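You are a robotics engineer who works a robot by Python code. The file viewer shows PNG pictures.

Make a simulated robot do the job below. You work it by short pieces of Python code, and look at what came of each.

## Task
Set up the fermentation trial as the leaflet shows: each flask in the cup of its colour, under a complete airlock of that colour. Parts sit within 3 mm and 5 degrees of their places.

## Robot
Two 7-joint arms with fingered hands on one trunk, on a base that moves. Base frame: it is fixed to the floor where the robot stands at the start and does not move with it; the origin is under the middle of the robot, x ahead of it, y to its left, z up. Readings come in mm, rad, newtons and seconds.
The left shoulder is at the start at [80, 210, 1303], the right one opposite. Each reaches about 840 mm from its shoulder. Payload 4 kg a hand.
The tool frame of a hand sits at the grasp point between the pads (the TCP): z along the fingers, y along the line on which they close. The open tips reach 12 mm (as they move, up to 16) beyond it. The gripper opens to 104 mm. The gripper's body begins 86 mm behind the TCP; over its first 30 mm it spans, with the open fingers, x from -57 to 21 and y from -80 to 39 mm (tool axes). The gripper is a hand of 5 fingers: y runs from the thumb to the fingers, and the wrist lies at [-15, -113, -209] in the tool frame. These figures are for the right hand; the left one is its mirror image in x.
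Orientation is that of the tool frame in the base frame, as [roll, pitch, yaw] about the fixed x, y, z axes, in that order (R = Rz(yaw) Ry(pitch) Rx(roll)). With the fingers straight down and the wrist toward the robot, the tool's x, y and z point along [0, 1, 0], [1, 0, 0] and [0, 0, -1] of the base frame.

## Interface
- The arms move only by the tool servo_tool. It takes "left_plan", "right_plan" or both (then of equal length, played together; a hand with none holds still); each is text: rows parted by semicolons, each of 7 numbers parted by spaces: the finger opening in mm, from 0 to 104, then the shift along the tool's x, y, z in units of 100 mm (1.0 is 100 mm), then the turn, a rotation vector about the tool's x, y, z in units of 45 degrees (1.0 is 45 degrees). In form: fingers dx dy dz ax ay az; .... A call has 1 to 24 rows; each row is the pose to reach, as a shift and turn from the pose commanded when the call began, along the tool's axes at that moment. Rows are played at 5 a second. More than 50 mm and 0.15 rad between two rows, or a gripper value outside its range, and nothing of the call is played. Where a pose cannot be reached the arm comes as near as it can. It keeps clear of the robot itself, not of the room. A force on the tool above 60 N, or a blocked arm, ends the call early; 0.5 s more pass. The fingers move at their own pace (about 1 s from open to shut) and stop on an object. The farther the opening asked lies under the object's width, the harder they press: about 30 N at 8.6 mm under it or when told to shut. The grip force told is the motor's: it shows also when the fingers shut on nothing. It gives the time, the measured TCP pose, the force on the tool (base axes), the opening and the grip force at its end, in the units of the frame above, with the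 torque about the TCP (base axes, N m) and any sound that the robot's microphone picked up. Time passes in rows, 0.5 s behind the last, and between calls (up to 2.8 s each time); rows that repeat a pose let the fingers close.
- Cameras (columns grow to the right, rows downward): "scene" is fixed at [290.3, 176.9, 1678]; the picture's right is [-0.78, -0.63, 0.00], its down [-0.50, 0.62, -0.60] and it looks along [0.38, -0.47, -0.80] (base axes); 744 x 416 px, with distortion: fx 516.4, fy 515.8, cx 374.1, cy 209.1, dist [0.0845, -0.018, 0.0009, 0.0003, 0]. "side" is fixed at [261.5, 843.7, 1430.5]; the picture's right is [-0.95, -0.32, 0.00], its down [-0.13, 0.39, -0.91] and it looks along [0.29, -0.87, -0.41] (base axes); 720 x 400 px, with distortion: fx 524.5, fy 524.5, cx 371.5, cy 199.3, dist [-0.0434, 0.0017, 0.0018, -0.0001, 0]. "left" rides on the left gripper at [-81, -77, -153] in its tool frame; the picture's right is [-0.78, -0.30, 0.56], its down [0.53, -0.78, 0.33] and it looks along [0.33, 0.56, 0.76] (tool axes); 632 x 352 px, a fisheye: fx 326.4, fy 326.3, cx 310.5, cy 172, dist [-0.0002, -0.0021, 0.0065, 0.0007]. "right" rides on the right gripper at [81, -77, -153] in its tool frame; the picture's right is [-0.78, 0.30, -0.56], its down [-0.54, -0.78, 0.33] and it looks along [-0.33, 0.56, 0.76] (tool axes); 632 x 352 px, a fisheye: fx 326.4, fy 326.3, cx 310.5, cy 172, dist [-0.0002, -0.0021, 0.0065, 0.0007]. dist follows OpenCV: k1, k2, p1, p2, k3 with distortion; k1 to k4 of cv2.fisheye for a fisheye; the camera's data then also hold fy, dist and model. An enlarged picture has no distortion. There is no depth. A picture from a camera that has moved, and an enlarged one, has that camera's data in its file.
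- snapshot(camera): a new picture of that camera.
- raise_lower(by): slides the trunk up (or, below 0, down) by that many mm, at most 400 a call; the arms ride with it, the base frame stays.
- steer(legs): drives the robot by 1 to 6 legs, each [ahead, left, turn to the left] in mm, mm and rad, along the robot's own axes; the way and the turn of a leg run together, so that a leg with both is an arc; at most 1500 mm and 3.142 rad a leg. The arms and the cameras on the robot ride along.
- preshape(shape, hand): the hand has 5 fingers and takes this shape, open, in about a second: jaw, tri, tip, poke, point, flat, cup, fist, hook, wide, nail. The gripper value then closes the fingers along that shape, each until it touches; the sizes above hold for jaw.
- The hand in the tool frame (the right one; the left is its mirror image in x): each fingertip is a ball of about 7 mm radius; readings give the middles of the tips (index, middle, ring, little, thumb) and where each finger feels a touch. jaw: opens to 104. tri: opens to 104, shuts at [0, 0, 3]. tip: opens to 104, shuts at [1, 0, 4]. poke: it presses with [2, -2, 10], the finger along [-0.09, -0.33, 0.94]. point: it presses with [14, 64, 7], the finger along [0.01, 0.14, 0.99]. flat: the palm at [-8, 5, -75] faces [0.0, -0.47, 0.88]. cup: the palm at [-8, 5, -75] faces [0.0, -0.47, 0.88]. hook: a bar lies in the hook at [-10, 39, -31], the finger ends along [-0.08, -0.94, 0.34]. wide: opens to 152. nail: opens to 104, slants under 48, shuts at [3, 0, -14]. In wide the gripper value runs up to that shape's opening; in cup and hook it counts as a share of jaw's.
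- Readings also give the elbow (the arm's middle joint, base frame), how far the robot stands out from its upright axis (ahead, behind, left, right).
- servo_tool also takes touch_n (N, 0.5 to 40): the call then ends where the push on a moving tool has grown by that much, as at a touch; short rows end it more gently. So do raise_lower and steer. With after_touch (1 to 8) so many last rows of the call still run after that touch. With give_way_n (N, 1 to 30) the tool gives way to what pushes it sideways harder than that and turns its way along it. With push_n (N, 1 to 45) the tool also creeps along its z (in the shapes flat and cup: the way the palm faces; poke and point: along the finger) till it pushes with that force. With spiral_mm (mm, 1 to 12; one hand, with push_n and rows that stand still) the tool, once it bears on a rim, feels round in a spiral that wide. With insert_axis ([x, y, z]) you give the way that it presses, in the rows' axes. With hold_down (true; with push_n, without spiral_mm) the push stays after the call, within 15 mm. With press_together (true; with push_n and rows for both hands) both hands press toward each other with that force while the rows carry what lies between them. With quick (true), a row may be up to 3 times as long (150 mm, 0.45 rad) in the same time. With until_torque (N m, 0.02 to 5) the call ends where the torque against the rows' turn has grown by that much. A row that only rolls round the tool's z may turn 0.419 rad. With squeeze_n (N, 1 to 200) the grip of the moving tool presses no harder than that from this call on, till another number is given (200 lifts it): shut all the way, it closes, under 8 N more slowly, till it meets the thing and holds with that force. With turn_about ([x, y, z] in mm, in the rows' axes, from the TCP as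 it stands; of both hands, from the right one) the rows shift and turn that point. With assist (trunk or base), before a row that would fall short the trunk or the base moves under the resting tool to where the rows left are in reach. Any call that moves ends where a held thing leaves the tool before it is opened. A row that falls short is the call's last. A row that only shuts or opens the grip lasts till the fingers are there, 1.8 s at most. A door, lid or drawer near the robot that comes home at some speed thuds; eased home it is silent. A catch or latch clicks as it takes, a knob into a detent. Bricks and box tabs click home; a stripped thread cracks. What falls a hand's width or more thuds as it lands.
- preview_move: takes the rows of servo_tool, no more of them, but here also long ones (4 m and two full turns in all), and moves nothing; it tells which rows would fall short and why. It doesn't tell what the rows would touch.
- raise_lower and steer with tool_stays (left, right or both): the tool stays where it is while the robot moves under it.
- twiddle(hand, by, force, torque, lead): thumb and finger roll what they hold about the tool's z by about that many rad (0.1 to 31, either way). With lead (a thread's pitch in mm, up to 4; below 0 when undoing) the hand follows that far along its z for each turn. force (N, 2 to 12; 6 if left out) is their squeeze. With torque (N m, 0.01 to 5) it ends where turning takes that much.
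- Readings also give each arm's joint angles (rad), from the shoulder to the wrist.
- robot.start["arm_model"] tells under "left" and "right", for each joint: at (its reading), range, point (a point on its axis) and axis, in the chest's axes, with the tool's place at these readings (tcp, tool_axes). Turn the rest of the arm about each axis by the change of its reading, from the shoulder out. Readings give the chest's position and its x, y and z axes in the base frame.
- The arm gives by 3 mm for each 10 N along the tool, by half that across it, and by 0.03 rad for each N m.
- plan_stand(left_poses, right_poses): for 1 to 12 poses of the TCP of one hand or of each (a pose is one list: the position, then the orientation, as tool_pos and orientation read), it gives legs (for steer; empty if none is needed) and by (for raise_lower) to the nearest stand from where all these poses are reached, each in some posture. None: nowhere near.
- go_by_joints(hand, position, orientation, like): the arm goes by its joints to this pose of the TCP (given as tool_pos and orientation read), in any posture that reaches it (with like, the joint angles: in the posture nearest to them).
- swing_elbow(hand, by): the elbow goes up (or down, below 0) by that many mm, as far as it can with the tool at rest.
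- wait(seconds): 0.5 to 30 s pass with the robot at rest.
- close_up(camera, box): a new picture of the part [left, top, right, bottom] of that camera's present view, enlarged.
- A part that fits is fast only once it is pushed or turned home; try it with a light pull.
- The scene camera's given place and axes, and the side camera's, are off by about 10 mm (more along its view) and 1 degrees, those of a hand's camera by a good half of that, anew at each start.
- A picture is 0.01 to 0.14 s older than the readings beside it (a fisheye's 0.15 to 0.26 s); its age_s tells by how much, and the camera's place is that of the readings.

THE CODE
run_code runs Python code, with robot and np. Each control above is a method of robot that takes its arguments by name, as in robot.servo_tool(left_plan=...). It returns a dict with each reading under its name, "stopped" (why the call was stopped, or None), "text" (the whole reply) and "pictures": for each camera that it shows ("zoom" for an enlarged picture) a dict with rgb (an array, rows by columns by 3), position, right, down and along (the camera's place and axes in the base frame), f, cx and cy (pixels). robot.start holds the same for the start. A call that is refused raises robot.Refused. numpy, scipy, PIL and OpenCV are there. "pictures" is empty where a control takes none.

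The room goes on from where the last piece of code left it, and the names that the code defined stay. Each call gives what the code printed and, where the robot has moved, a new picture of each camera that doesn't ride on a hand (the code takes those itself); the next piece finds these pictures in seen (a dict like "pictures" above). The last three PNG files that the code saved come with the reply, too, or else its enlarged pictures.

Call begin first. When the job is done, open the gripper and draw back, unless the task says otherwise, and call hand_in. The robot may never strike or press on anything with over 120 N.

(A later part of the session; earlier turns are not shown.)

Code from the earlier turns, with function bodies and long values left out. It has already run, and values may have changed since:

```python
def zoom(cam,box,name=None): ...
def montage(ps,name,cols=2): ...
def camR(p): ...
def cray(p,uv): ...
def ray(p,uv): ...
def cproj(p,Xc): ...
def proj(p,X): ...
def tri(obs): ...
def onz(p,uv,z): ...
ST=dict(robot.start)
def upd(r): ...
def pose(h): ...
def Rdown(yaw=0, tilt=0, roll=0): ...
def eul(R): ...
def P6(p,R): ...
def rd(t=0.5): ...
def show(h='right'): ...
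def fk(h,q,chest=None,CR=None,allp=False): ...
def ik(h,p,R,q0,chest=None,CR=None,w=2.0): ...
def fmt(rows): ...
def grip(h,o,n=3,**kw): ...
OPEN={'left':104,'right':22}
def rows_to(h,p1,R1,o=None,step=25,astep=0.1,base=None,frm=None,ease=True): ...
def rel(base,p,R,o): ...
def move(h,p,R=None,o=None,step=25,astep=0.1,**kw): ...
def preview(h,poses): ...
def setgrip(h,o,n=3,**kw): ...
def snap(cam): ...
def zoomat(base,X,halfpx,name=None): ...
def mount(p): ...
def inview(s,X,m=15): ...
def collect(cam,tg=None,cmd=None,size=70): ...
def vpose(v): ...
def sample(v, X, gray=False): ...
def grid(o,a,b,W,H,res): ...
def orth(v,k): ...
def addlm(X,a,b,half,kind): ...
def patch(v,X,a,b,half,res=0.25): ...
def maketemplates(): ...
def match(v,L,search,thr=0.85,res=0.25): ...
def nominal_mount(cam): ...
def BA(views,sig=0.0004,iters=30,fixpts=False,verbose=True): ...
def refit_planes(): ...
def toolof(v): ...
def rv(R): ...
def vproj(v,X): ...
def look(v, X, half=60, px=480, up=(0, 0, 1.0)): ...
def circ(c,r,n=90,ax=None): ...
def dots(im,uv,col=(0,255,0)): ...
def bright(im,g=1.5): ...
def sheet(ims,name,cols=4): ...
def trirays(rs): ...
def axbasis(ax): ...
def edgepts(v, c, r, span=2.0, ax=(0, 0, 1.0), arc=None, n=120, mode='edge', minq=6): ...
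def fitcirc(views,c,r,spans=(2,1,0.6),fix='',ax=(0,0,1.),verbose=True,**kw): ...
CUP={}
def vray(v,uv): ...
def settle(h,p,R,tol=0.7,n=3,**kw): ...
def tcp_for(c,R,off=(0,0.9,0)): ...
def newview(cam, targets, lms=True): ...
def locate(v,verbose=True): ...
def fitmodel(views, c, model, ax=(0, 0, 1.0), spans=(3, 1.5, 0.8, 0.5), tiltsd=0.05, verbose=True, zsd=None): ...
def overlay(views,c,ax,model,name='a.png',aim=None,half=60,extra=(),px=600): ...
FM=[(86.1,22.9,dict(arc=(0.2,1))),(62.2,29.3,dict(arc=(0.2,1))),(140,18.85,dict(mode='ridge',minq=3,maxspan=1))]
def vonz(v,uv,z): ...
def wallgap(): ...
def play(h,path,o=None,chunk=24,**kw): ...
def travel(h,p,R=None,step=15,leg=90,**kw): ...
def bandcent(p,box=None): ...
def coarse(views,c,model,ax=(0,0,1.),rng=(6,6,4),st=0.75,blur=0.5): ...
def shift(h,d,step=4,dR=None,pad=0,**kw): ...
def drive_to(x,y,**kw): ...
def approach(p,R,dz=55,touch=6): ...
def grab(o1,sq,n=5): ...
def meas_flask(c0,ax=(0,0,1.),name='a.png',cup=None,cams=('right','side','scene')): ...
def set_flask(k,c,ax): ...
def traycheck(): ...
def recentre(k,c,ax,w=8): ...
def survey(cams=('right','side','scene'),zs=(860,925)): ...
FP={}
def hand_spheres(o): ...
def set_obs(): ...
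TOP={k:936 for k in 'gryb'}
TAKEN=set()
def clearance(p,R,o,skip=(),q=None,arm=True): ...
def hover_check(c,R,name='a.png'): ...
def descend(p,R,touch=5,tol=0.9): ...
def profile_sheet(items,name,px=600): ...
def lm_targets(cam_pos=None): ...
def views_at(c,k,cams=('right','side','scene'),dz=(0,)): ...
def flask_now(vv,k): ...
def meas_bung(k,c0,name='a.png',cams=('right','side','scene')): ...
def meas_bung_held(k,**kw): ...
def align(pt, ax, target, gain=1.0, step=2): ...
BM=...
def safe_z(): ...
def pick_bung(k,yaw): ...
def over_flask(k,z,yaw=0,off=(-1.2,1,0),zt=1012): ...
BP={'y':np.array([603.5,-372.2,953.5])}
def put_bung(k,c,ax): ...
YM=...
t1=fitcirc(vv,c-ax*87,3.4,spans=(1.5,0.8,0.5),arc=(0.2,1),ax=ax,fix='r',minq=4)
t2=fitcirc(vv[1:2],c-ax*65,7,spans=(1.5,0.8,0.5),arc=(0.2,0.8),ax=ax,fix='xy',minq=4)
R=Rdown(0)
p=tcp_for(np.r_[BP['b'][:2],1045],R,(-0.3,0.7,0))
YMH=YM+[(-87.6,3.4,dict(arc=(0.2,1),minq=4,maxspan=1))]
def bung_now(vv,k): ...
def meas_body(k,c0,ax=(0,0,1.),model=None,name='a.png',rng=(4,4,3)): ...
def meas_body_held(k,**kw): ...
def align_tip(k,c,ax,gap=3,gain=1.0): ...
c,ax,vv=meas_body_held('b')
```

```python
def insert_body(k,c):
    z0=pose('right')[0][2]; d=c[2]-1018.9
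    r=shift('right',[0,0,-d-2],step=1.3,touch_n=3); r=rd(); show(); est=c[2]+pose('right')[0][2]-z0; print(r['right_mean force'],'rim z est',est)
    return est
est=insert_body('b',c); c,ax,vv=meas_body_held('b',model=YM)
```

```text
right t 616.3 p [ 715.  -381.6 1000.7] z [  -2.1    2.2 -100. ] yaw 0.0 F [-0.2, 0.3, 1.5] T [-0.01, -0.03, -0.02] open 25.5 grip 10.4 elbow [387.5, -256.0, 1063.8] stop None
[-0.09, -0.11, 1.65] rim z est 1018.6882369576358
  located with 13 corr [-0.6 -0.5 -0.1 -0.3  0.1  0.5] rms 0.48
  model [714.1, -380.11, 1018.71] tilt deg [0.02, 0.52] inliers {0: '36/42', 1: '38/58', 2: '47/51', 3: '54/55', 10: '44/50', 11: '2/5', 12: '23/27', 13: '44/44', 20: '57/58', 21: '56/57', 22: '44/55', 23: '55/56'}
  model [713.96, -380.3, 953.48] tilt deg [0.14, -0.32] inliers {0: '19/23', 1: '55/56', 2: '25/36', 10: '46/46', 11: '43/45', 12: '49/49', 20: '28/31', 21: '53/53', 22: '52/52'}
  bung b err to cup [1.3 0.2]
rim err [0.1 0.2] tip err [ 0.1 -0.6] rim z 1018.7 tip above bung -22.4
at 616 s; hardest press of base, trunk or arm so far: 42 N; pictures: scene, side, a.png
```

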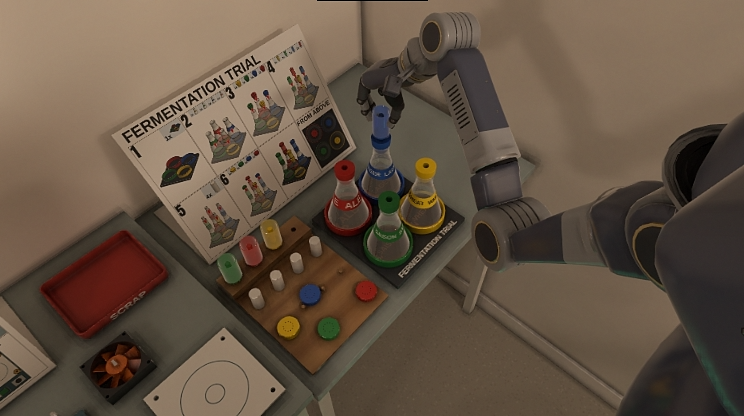

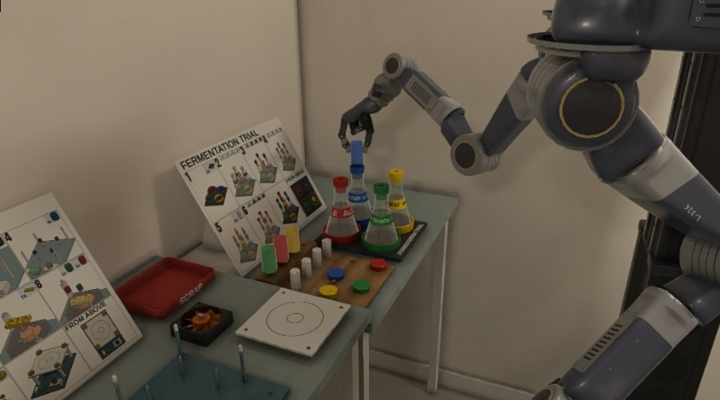

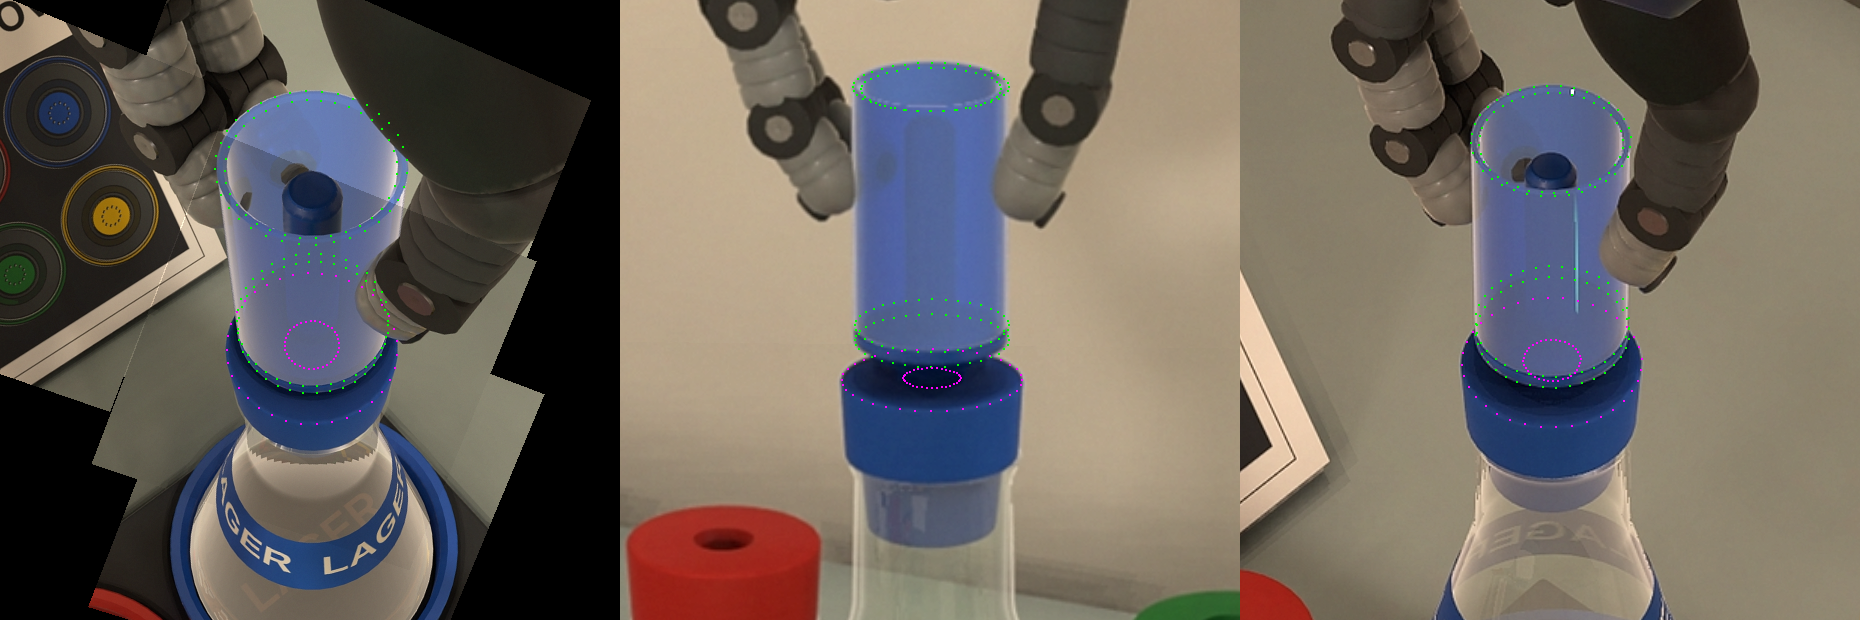

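```python
YP={}
def finish_body(k):
    r=shift('right',[0,0,-2],step=0.7,touch_n=3.5); r=rd(); print(r['right_mean force'])
    setgrip('right',52,1); shift('right',[0,0,45],step=7); rd(1.5)
    c,ax,vv=meas_body(k,BP[k]+[0,0,65.2],model=YM,name='c.png',rng=(3,3,2)); YP[k]=(c,ax); flask_now(vv,k); TOP[k]=1020; set_obs()
    print('rim err to cup',c[:2]-CUP[k][:2]); return c,ax,vv
c,ax,vv=finish_body('b')
```

```text
! heard: snap
STOPPED stopped in row 5 (right hand): the force on the tool changed by as much as was asked; the commanded pose now lies on the row's line, as far along as the tool got
[-0.29, -0.42, 1.74]
  located with 32 corr [ 0.8  0.  -0.8  0.7  0.1 -0.7] rms 0.3
  model [713.57, -379.65, 1019.05] tilt deg [-0.3, 0.32] inliers {0: '58/59', 1: '60/60', 2: '46/50', 3: '56/56', 10: '46/52', 11: '4/4', 12: '13/24', 13: '42/46', 20: '51/58', 21: '57/57', 22: '51/56', 23: '54/55'}
  model [713.84, -380.04, 953.63] tilt deg [0.37, -0.3] inliers {0: '31/39', 1: '44/45', 2: '12/21', 10: '40/41', 11: '52/53', 12: '45/45', 20: '28/30', 21: '52/52', 22: '52/52'}
  bung b err to cup [1.2 0.5]
rim err [-0.3  0.4] tip err [ 0.2 -0.1] rim z 1019.1 tip above bung -22.2
  model [713.61, -380.01, 795.7] tilt deg [-0.07, -0.0] inliers {0: '52/52', 1: '52/52', 10: '52/52', 11: '49/49', 20: '52/52', 21: '52/52'}
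  flask b err [1.  0.5]
rim err to cup [0.9 0.9]
at 624 s; hardest press of base, trunk or arm so far: 42 N; pictures: scene, side, c.png
```

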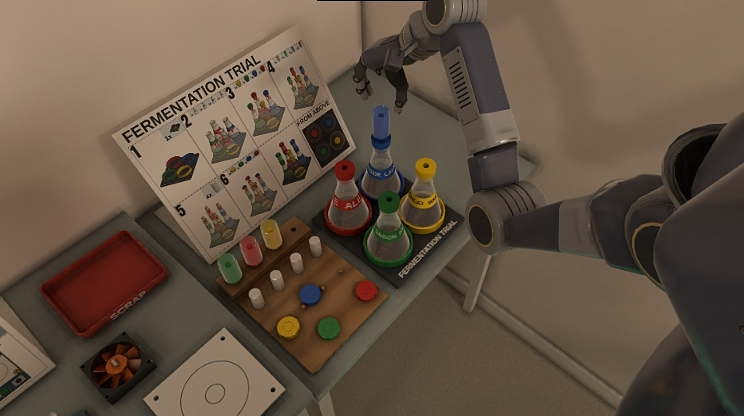

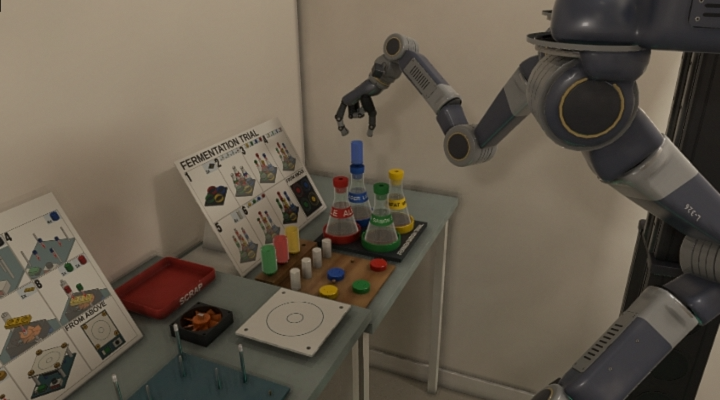

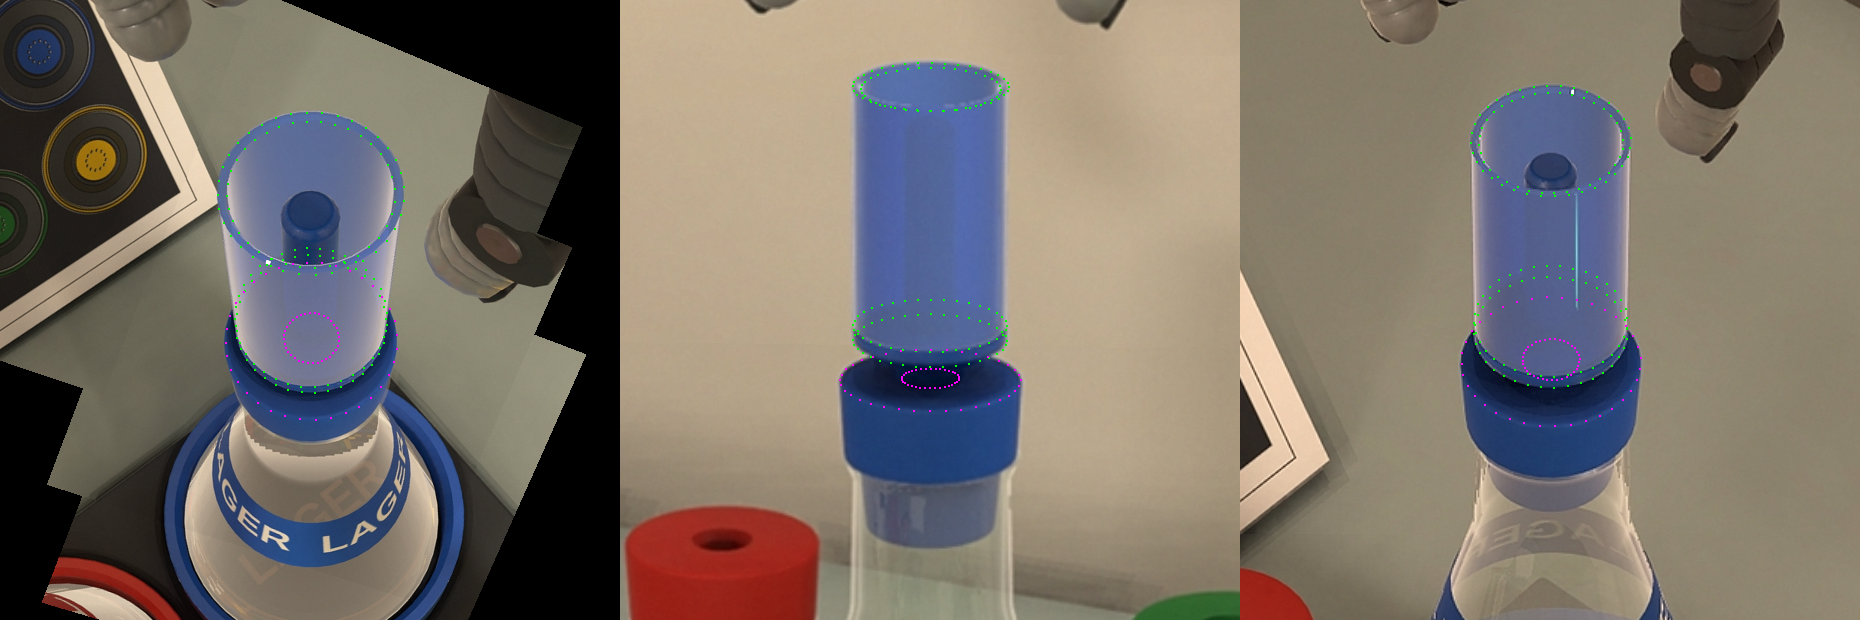

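```python
def upd(r):
    for k,v in r.items():
        if k not in('pictures',): ST[k]=v
    if r.get('heard'): print('  HEARD',r['heard'],'at',r['t'])
    return r
print([k for k in ST if not k.startswith(('left','right'))])
k='r'; R=Rdown(0); pg=tcp_for(BP[k]-[0,0,4.5],R,(-0.8,0.7,0))
print(clearance(pg,R,54,skip=('Fr',)))
travel('right',[715,-370,1065],R,step=10); travel('right',[pg[0],pg[1],1065],R,step=20); setgrip('right',54,1); travel('right',pg+[0,0,35],R,step=15)
descend(pg,R,tol=0.7); grab(46,14)
def quick_stack(k):
    vv=[newview(cam,[(np.r_[CUP[k][:2],865],30),(np.r_[CUP[k][:2],945],30)]) for cam in('side','scene')]
    f,fa=fitmodel(vv,FP[k],FM[:2],spans=(3,1.5,0.8,0.5),tiltsd=0.005); b,ba=fitmodel(vv,BP[k],[BM[0],BM[2],BM[3]],spans=(3,1.5,0.8,0.5),tiltsd=0.02)
    print('  flask z',round(f[2],2),'bung z',round(b[2],2),'diff',round(b[2]-f[2],2)); return vv
vv=quick_stack(k)
r=shift('right',[0,0,3],step=0.7); r=rd(1); print(r['right_mean force']); vv=quick_stack(k)
sheet([bright(look(v,BP[k]-[0,0,15],40,500)[0]) for v in vv],'a.png',2)
```

```text
['stopped', 'text', 't', 'trunk travel left (down, up)', 'robot x, y, heading', 'stands out', 'chest position', 'chest axes', 'pictures', 'arm_model', 'the right forearm leant on something, up to 47 N', 'hardest press of base, trunk or arm so far', 'stops so far', 'stopped in row 10 (right hand)', 'the right forearm leant on something, up to 5 N', 'stopped in row 14 (right hand)', 'stopped in row 12 (right hand)', 'stopped in row 6 (right hand)', 'stopped in row 13 (right hand)', 'stopped in row 7 (right hand)', 'stopped in row 9 (right hand)', 'stopped in row 8 (right hand)', 'stopped in row 17 (right hand)', 'stopped in row 19 (right hand)', 'heard', 'stopped in row 5 (right hand)']
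([(28.3, 'Fb', 'hand43'), (36.1, 'Fg', 'hand27'), (90.8, 'Fy', 'hand27')], 'ik 0 q [0.19, 0.5, 0.08, 1.44, 0.13, -1.32, -0.27] elbow [344.0, -216.0, 1031.0]')
OFF by [-3.  -0.2  3. ] 0.005
right t 635.4 p [ 718.8 -276.5  947.5] z [  -0.3   -0.3 -100. ] yaw -0.0 F [-0.3, 0.5, -0.1] T [0.02, 0.02, -0.02] open 53.5 grip 0.0 elbow [343.1, -212.4, 1030.6] stop None
  err [-0.5 -0.3 -1.5]
grab open 30.2 grip 13.9 touch [[7.2, 17.7, 4.0], [-7.0, 17.7, 4.7], None, None, [-0.3, -17.5, 3.4]] tips [[8.7, 21.8, 4.1], [-9.4, 22.0, 3.9], [0.3, -24.3, 3.3]] F [-0.7, 0.4, -0.4]
  model [719.67, -276.91, 795.64] tilt deg [0.08, 0.02] inliers {0: '51/51', 1: '50/51', 10: '52/52', 11: '52/52'}
  model [719.47, -276.78, 953.67] tilt deg [0.15, 0.21] inliers {0: '55/56', 1: '46/48', 2: '51/51', 10: '26/31', 11: '28/29', 12: '49/49'}
  flask z 795.64 bung z 953.67 diff 158.03
[0.03, 0.38, -0.27]
  model [719.65, -276.92, 795.65] tilt deg [0.09, 0.03] inliers {0: '52/52', 1: '51/52', 10: '52/52', 11: '52/52'}
  model [719.13, -275.46, 955.61] tilt deg [-2.75, 6.62] inliers {0: '15/18', 1: '29/34', 2: '7/8', 10: '15/21', 11: '34/41', 12: '41/44'}
  flask z 795.65 bung z 955.61 diff 159.96
at 641 s; hardest press of base, trunk or arm so far: 42 N; pictures: scene, side, a.png
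```

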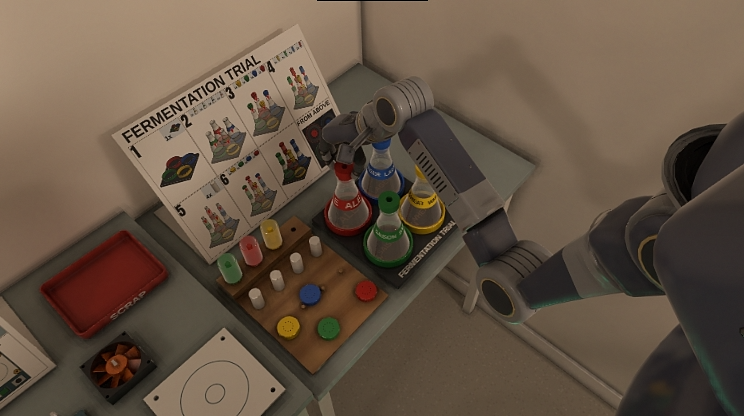

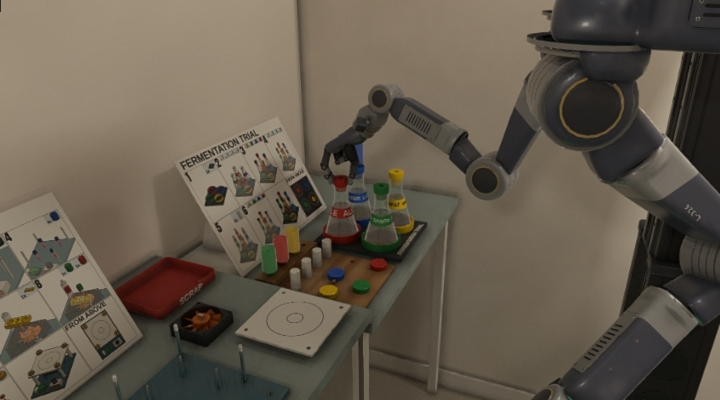

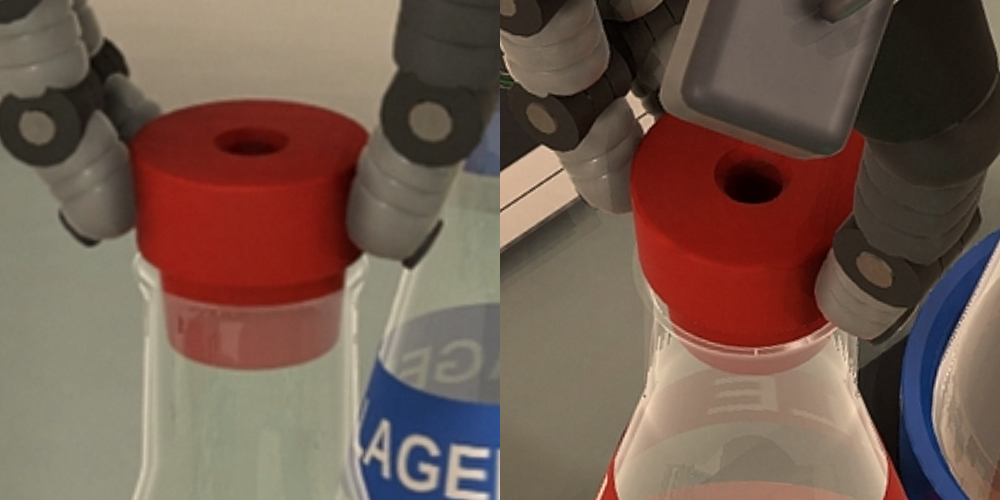

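```python
r=shift('right',[0,0,-5],step=0.7,touch_n=3); r=rd(); print(r['right_mean force'])
setgrip('right',0,3,squeeze_n=24)
for F in (7,10,13,16,20):
    r=grip('right',0,8,push_n=F); print(F,r['right_contact_force'],r.get('right_mean force'),r['right_tool_pos'],r['stopped'],r.get('heard'),r['right_fingertips'][0],r['right_fingertips'][4])
    if r.get('heard'): break
vv=quick_stack('r')
sheet([bright(look(v,BP['r']-[0,0,15],40,500)[0]) for v in vv],'a.png',2)
```

```text
[0.35, -0.66, 1.45]
7 [-0.1, 0.4, 5.8] [-0.37, -0.23, 5.93] [719.5, -276.4, 945.2] None None [8.0, 22.2, 3.8] [0.3, -23.5, 3.4]
  HEARD snap at 648.6
10 [0.5, -0.4, 9.6] [-0.57, -0.11, 9.35] [719.6, -274.3, 946.4] None snap [8.0, 22.2, 3.8] [0.3, -23.5, 3.4]
  model [720.08, -276.65, 795.63] tilt deg [0.08, 0.07] inliers {0: '52/52', 1: '51/52', 10: '52/52', 11: '52/52'}
  model [720.15, -276.37, 953.8] tilt deg [-0.01, 0.17] inliers {0: '56/57', 1: '46/48', 2: '51/51', 10: '20/27', 11: '37/40', 12: '50/50'}
  flask z 795.63 bung z 953.8 diff 158.17
at 649 s; hardest press of base, trunk or arm so far: 42 N; pictures: scene, side, a.png
```

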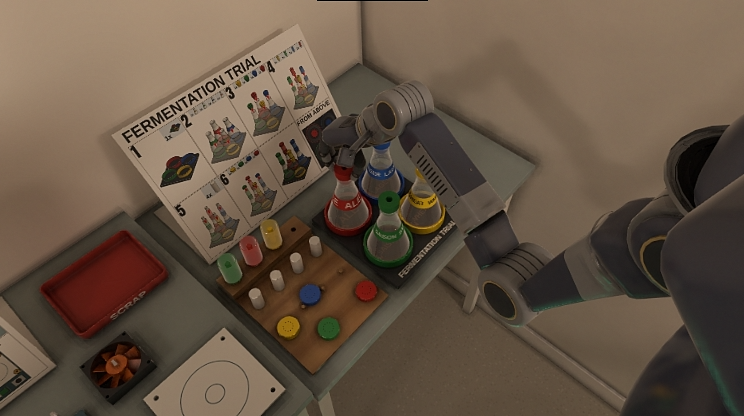

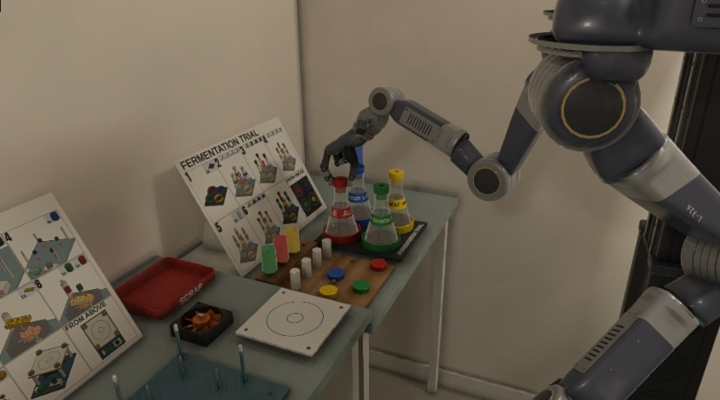

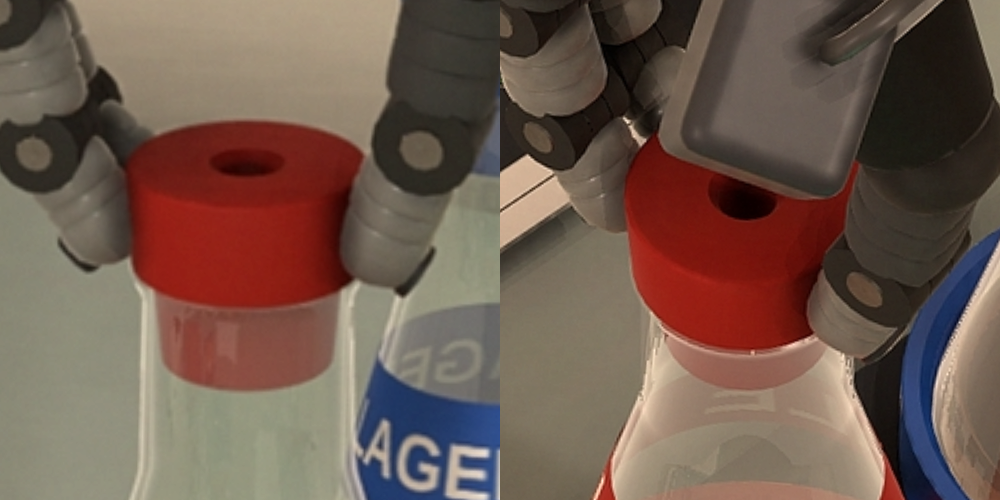

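```python
for i in range(8):
    r=shift('right',[0,0,0.9],step=1); r=rd(1); print(r['right_mean force'],r['right_tool_pos'])
    if r['right_mean force'][2]<-1.2: break
vv=quick_stack('r')
r=shift('right',[0,0,-2],step=0.7,touch_n=3); r=rd(); print(r['right_mean force'])
setgrip('right',56,1); shift('right',[0,0,35],step=7); rd(1); vv=quick_stack('r')
```

```text
[-1.23, 0.36, 9.57] [719.8, -274.5, 946.4]
[-0.45, -0.33, 7.83] [719.7, -274.4, 946.5]
[-0.88, 0.52, 7.72] [719.9, -274.6, 946.5]
[-0.35, 0.42, 6.66] [719.8, -274.5, 946.6]
[0.2, -0.09, 4.88] [719.7, -274.5, 946.7]
[-0.19, 0.6, 3.78] [719.9, -274.7, 946.8]
[0.61, -0.51, 2.27] [718.9, -276.3, 947.1]
[-0.25, 0.91, 1.94] [719.8, -277.1, 947.8]
  model [719.64, -277.22, 795.8] tilt deg [0.17, -0.08] inliers {0: '49/49', 1: '52/52', 10: '52/52', 11: '52/52'}
  model [720.02, -277.49, 953.94] tilt deg [0.16, -0.07] inliers {0: '55/57', 1: '50/51', 2: '51/51', 10: '23/24', 11: '41/44', 12: '51/51'}
  flask z 795.8 bung z 953.94 diff 158.14
[0.15, -0.25, 3.29]
  model [719.68, -277.33, 795.64] tilt deg [0.07, 0.02] inliers {0: '52/52', 1: '51/52', 10: '52/52', 11: '52/52'}
  model [719.75, -277.12, 953.82] tilt deg [0.05, 0.2] inliers {0: '63/63', 1: '53/54', 2: '47/47', 10: '62/62', 11: '48/48', 12: '51/52'}
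  flask z 795.64 bung z 953.82 diff 158.18
at 666 s; hardest press of base, trunk or arm so far: 42 N; pictures: scene, side, 1166_zoom.png, 1168_zoom.png, 1169_zoom.png
```

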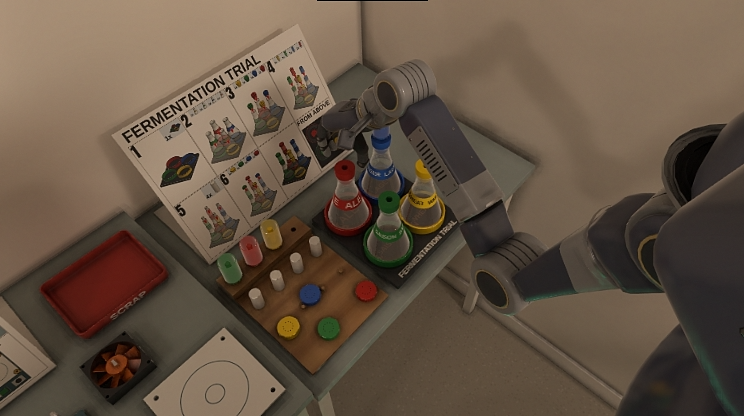

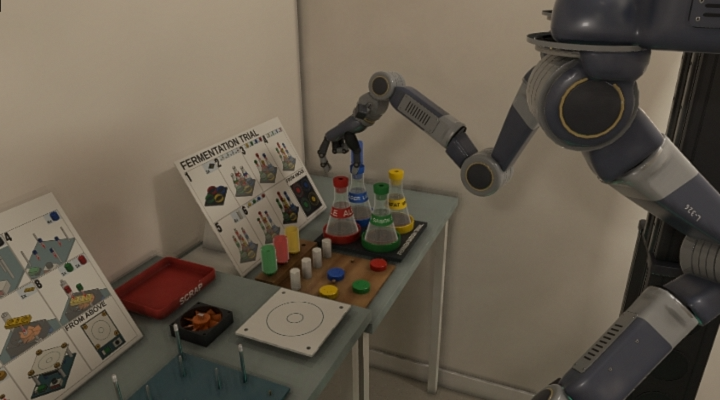

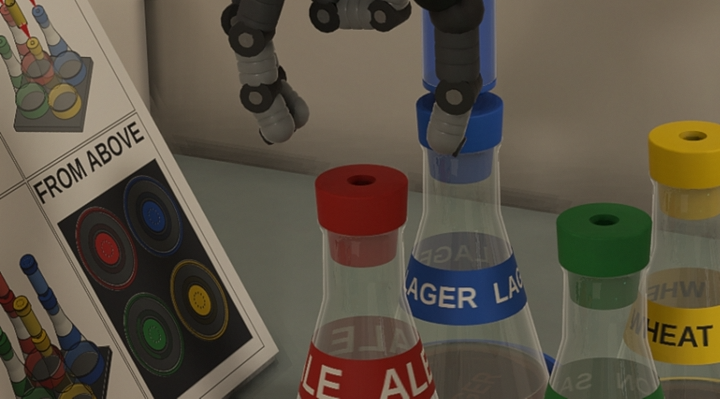

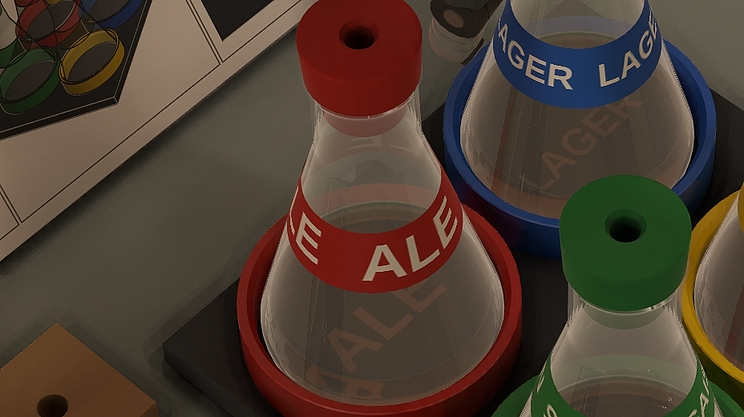

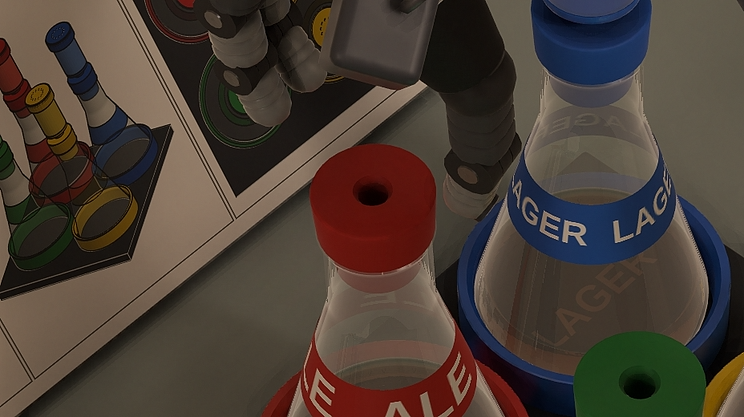

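```python
def unload(target=1.5,n=14):
    for i in range(n):
        f=rd()['right_mean force'][2]
        if f<target: break
        shift('right',[0,0,float(np.clip((f-target)*0.7+0.3,0.6,4))],step=1)
    return f
def press_home(Fs=(9,12,15)):
    for F in Fs:
        r=grip('right',OPEN['right'],10,push_n=F); print('  push',F,r['right_contact_force'],r['stopped'],r.get('heard'))
        if r.get('heard'): return True
    return False
def regrip_bung(k):
    R=Rdown(0); pg=tcp_for(BP[k]-[0,0,4.0],R,(-0.8,0.7,0)); print(clearance(pg,R,54,skip=('F'+k,)))
    p=pose('right')[0]; travel('right',[p[0],p[1],1000],R,step=15); travel('right',[pg[0],pg[1],1000],R,step=20); travel('right',pg+[0,0,30],R,step=15)
    descend(pg,R,tol=0.7); grab(46,22)
regrip_bung('g'); ok=press_home(); print(ok); vv=quick_stack('g')
print('pull to',unload(-1.3)); vv=quick_stack('g')
r=shift('right',[0,0,-4],step=0.6,touch_n=3); r=rd(); print(r['right_mean force'])
setgrip('right',56,1); shift('right',[0,0,35],step=7); rd(1); vv=quick_stack('g')
sheet([bright(look(v,BP['g']-[0,0,15],40,500)[0]) for v in vv],'a.png',2)
```

```text
([(35.8, 'Fr', 'hand15'), (52.3, 'Fy', 'hand44'), (73.1, 'Fb', 'hand48')], 'ik 0 q [0.21, 0.19, 0.11, 1.86, 0.18, -1.43, -0.3] elbow [253.0, -197.0, 1004.0]')
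right t 676.2 p [ 609.4 -267.8  949.6] z [  -0.3    0.  -100. ] yaw -0.3 F [-0.9, 1.2, -1.1] T [0.0, 0.02, -0.03] open 56.1 grip 0.1 elbow [250.7, -196.8, 1004.5] stop None
  err [-0.5 -0.2  0.2]
grab open 29.2 grip 22.2 touch [[7.4, 17.9, 3.6], [-6.2, 18.4, 3.2], None, None, [0.3, -19.1, 2.1]] tips [[8.7, 21.6, 4.8], [-8.0, 22.2, 4.1], [-0.6, -23.0, 3.2]] F [0.1, 0.4, 0.2]
  HEARD snap at 681.6
  push 9 [-0.4, 1.1, 8.8] None snap
True
  model [610.15, -268.6, 795.57] tilt deg [-0.0, 0.05] inliers {0: '51/51', 1: '52/52', 10: '53/53', 11: '53/53'}
  model [610.08, -268.25, 953.77] tilt deg [0.05, 0.3] inliers {0: '56/60', 1: '54/55', 2: '49/49', 10: '42/45', 11: '25/32', 12: '46/48'}
  flask z 795.57 bung z 953.77 diff 158.2
pull to -2.22
  model [610.86, -266.96, 796.02] tilt deg [-0.15, -0.46] inliers {0: '51/51', 1: '52/52', 10: '52/52', 11: '52/52'}
  model [610.42, -268.15, 954.16] tilt deg [-0.05, -0.26] inliers {0: '55/59', 1: '54/54', 2: '50/50', 10: '42/44', 11: '24/32', 12: '47/48'}
  flask z 796.02 bung z 954.16 diff 158.14
STOPPED stopped in row 8 (right hand): the force on the tool changed by as much as was asked; the commanded pose now lies on the row's line, as far along as the tool got
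[0.31, 0.73, 1.25]
  model [610.78, -266.9, 795.59] tilt deg [-0.0, 0.05] inliers {0: '53/53', 1: '52/53', 10: '53/53', 11: '53/53'}
  model [610.65, -266.65, 953.73] tilt deg [-0.15, 0.21] inliers {0: '57/62', 1: '53/53', 2: '51/51', 10: '63/63', 11: '33/36', 12: '50/50'}
  flask z 795.59 bung z 953.73 diff 158.14
at 693 s; hardest press of base, trunk or arm so far: 42 N; pictures: scene, side, a.png
```

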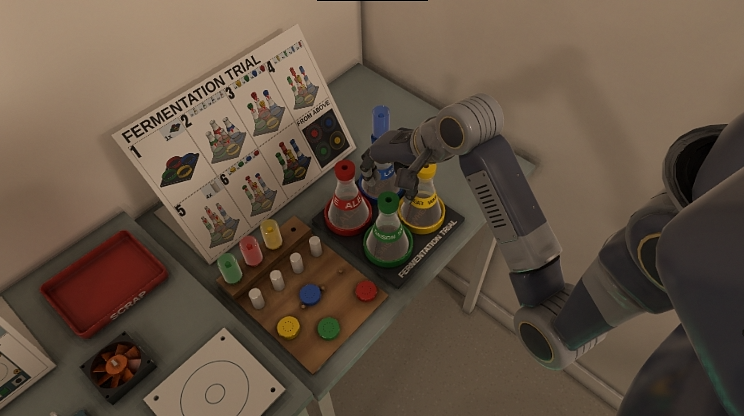

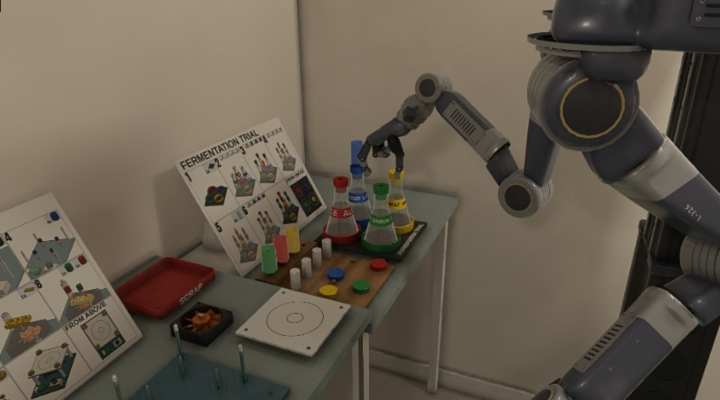

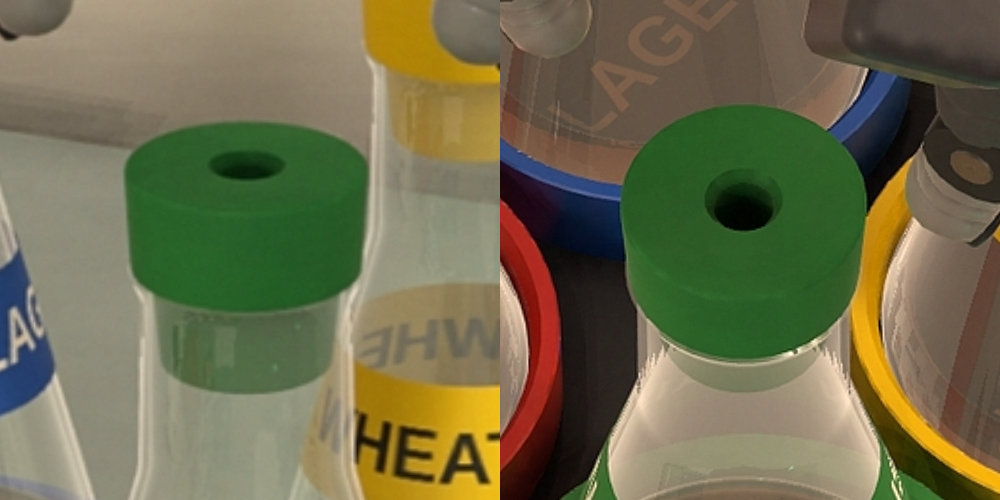

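```python
def quick_stack(k):
    vv=[newview(cam,[(np.r_[CUP[k][:2],865],30),(np.r_[CUP[k][:2],945],30)]) for cam in('side','scene')]
    f,fa=fitmodel(vv,FP[k],FM[:2],spans=(3,1.5,0.8,0.5),tiltsd=0.005,verbose=False); b,ba=fitmodel(vv,BP[k],[BM[0],BM[2],BM[3]],spans=(3,1.5,0.8,0.5),tiltsd=0.02,verbose=False)
    print('  ',k,'flask z',round(f[2],2),'bung z',round(b[2],2),'flask err',f[:2]-CUP[k][:2],'bung err',b[:2]-CUP[k][:2]); FP[k]=np.r_[f[:2],795.7]; BP[k]=b; return vv
vv=quick_stack('g')
R=Rdown(0); pg=tcp_for(BP['g']-[0,0,4.0],R,(-0.8,0.7,0)); descend(pg,R,tol=0.7); grab(46,22)
def nudge(k,g=0.9):
    e=(FP[k][:2]*0.6+BP[k][:2]*0.4)-CUP[k][:2]
    shift('right',[-e[0]*g,-e[1]*g,3.0],step=0.5); r=rd(10); print(r['right_mean force']); quick_stack(k)
    r=shift('right',[0,0,-6],step=0.5,touch_n=2.5); r=rd(); print(r['right_mean force']); return quick_stack(k)
vv=nudge('g')
sheet([bright(look(v,BP['g']-[0,0,15],40,500)[0]) for v in vv],'a.png',2)
```

```text
g flask z 795.6 bung z 953.73 flask err [0.2 1.9] bung err [0.  2.1]
right t 699.0 p [ 607.9 -266.2  948.6] z [  -0.2   -0.  -100. ] yaw 0.2 F [0.3, -0.5, 0.0] T [-0.04, 0.04, 0.03] open 56.1 grip 0.1 elbow [250.2, -195.8, 1003.4] stop None
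  err [-2.  -0.4 -1.1]
grab open 29.2 grip 22.0 touch [[6.7, 18.8, 4.6], [-5.8, 20.1, 3.2], None, None, [-0.3, -17.2, 3.6]] tips [[9.1, 22.9, 4.5], [-8.7, 24.1, 2.5], [1.4, -22.4, 3.4]] F [0.5, 0.0, -0.4]
[0.0, 0.03, -2.54]
   g flask z 796.22 bung z 953.2 flask err [ 1.7 -4.9] bung err [1.7 1.4]
STOPPED stopped in row 14 (right hand): the force on the tool changed by as much as was asked; the commanded pose now lies on the row's line, as far along as the tool got
[0.22, 0.06, -1.04]
   g flask z 791.18 bung z 953.8 flask err [ 6.1 -9.5] bung err [-0.6 -0.6]
at 718 s; hardest press of base, trunk or arm so far: 42 N; pictures: scene, side, a.png
```

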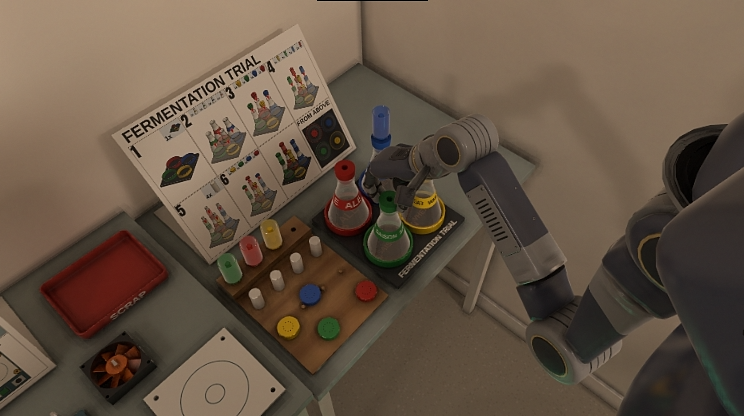

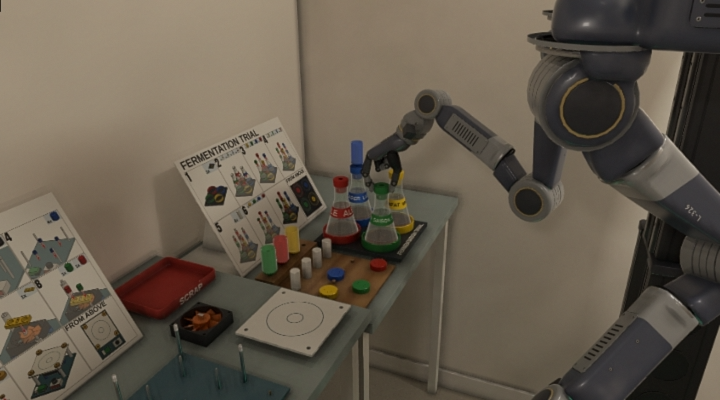

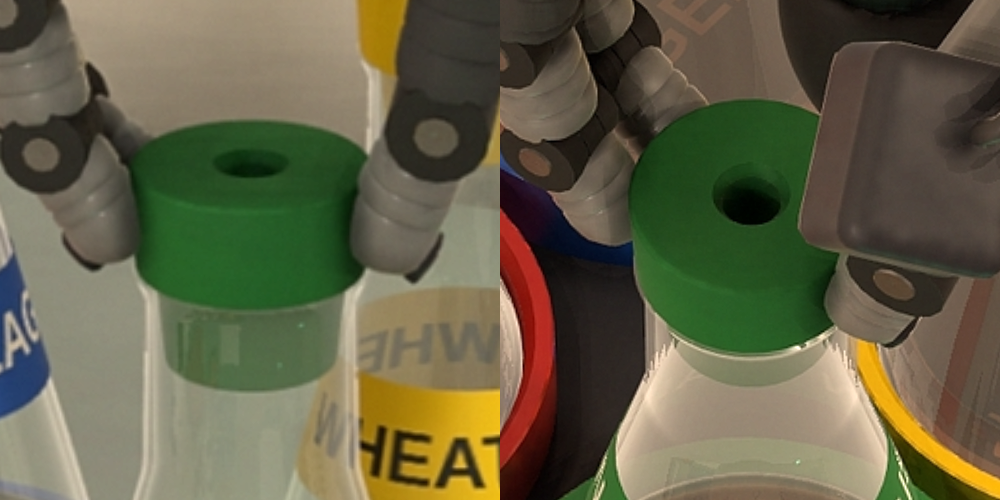

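```python
def quick_stack(k,pic=None):
    vv=[newview(cam,[(np.r_[CUP[k][:2],865],30),(np.r_[CUP[k][:2],945],30)]) for cam in('side','scene')]
    f=coarse(vv,np.r_[CUP[k][:2],796],FM[:2],rng=(3,3,1.5),st=0.5); f,fa=fitmodel(vv,f,FM[:2],spans=(1,0.8,0.5),tiltsd=0.005,verbose=False)
    b=coarse(vv,np.r_[CUP[k][:2],954],[BM[0],BM[2],BM[3]],rng=(3,3,1.5),st=0.5); b,ba=fitmodel(vv,b,[BM[0],BM[2],BM[3]],spans=(1,0.8,0.5),tiltsd=0.02,verbose=False)
    print('  ',k,'flask z',round(f[2],2),'bung z',round(b[2],2),'flask err',f[:2]-CUP[k][:2],'bung err',b[:2]-CUP[k][:2]); FP[k]=np.r_[f[:2],795.7]; BP[k]=b
    overlay(vv,f,fa,FM,pic or 'a.png',aim=f+[0,0,85],half=100,extra=[(b,19.3),(CUP[k][:3],48.9)],px=600); return vv
vv=quick_stack('g')
```

```text
g flask z 795.63 bung z 953.81 flask err [-0.7 -0.9] bung err [-0.6 -0.6]
at 718 s; hardest press of base, trunk or arm so far: 42 N; pictures: a.png
```

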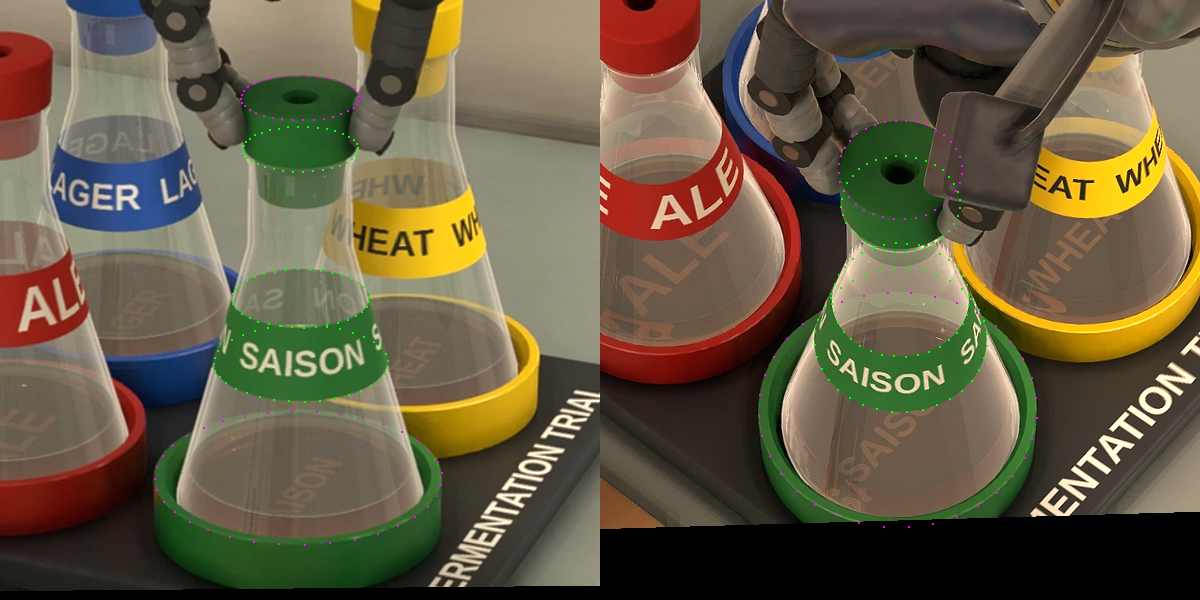

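```python
shift('right',[0,0,-0.8],step=1); setgrip('right',54,1); shift('right',[0,0,35],step=7); rd(1); vv=quick_stack('g')
regrip_bung('y'); ok=press_home(); print(ok); print(unload(2.0))
setgrip('right',54,1); shift('right',[0,0,35],step=7); rd(1); vv=quick_stack('y')
```

```text
g flask z 795.6 bung z 953.74 flask err [-0.1 -0.6] bung err [-0.2 -0.3]
([(24.8, 'Fb', 'hand19'), (69.7, 'Fg', 'hand0'), (82.4, 'Fr', 'hand5')], 'ik 0 q [0.42, 0.32, 0.23, 1.71, 0.31, -1.49, -0.61] elbow [287.0, -220.0, 1012.0]')
right t 731.4 p [ 601.5 -370.6  951.1] z [  -0.4   -0.3 -100. ] yaw 0.1 F [-0.2, 0.3, -0.6] T [-0.02, -0.02, 0.02] open 54.3 grip 0.1 elbow [285.9, -218.0, 1010.7] stop None
  err [-1.3  0.8  1.6]
grab open 29.0 grip 22.0 touch [[7.9, 17.9, 4.1], [-8.5, 18.8, 4.8], None, None, [-1.4, -17.7, 3.1]] tips [[8.4, 21.2, 3.9], [-9.2, 22.7, 3.8], [-0.4, -23.6, 3.8]] F [-0.4, 0.2, 0.1]
  push 9 [-1.4, -0.4, 9.2] None None
  HEARD snap at 739.0
  push 12 [1.3, 1.1, 12.3] None snap
True
1.88
   y flask z 795.41 bung z 953.73 flask err [-0.8 -0.4] bung err [-0.4 -0.5]
at 748 s; hardest press of base, trunk or arm so far: 42 N; pictures: scene, side, a.png
```

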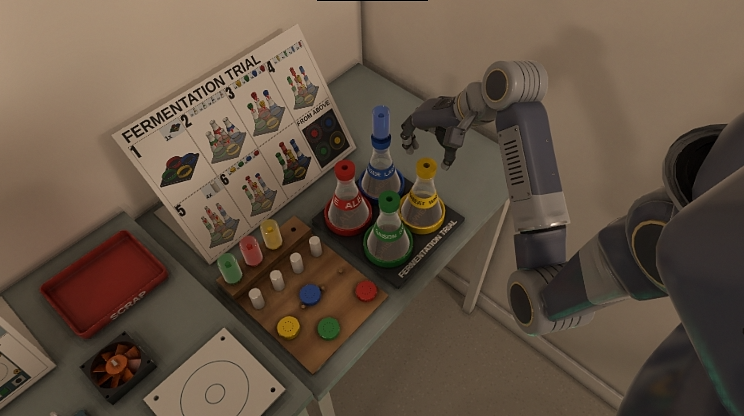

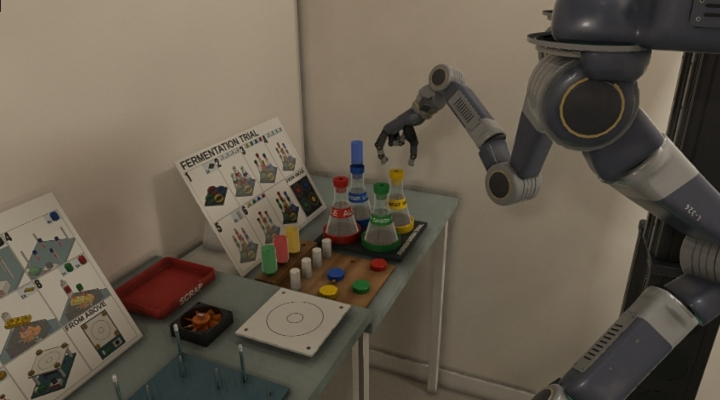

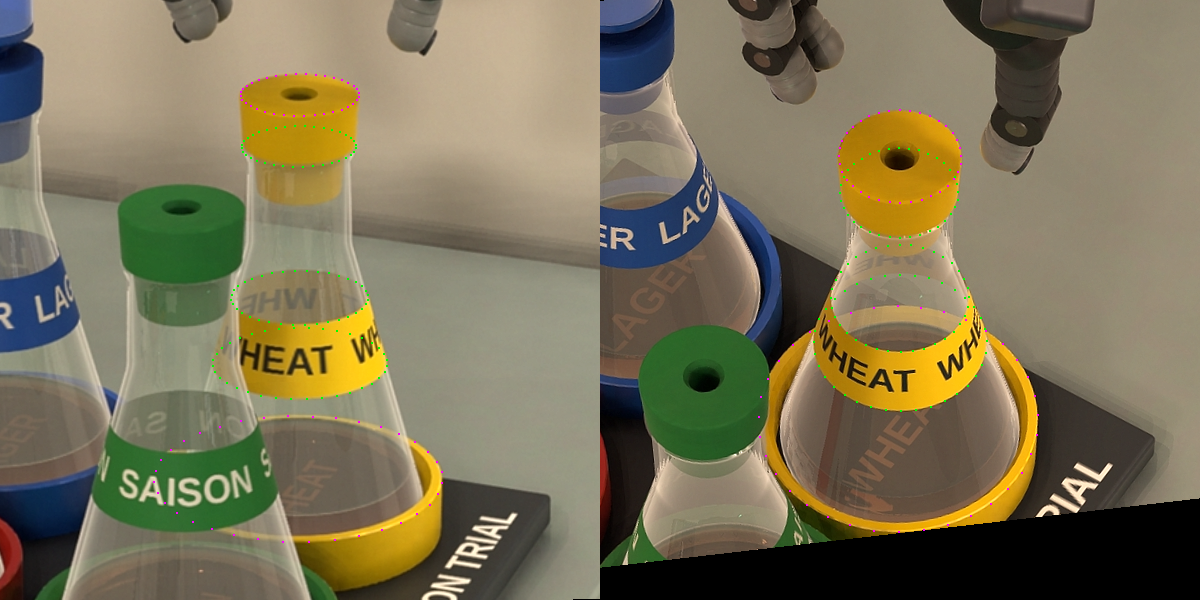

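```python
k='b'; R=Rdown(0); pg=tcp_for(YP[k][0]-[0,0,18],R,(-0.8,0.7,0))
p=pose('right')[0]; travel('right',[p[0],p[1],1055],R,step=15); travel('right',[pg[0],pg[1],1055],R,step=20); setgrip('right',50,1); travel('right',pg+[0,0,35],R,step=15)
descend(pg,R,tol=0.7); grab(40,16)
ok=press_home((9,12,14)); print(ok,ST['right_fingertips']); print(unload(2.0)); vv=quick_stack('b')
```

```text
right t 760.1 p [ 713.1 -379.1 1000.9] z [  -0.6    0.5 -100. ] yaw 0.1 F [-1.7, -0.5, -0.4] T [0.01, 0.03, 0.0] open 49.4 grip 0.1 elbow [382.2, -253.8, 1057.9] stop None
  err [ 0.2 -0.2 -0.2]
grab open 25.8 grip 13.8 touch [[7.4, 15.3, 4.8], [-7.7, 14.2, 2.8], None, None, [1.4, -16.7, 3.9]] tips [[9.0, 19.2, 3.8], [-9.6, 18.7, 3.1], [1.0, -22.1, 1.5]] F [0.4, 0.3, -0.2]
  push 9 [0.7, 0.1, 8.3] None None
  push 12 [-1.2, -0.3, 11.3] None None
  push 14 [-1.3, -0.6, 14.1] None None
False [[9.7, 19.4, 3.8], [-9.2, 18.2, 3.5], [-25.3, -4.5, -65.5], [-37.1, -5.8, -70.1], [1.0, -22.1, 1.5]]
-0.21
   b flask z 795.74 bung z 953.8 flask err [0.9 0.8] bung err [0.5 1.1]
at 776 s; hardest press of base, trunk or arm so far: 42 N; pictures: scene, side, a.png
```

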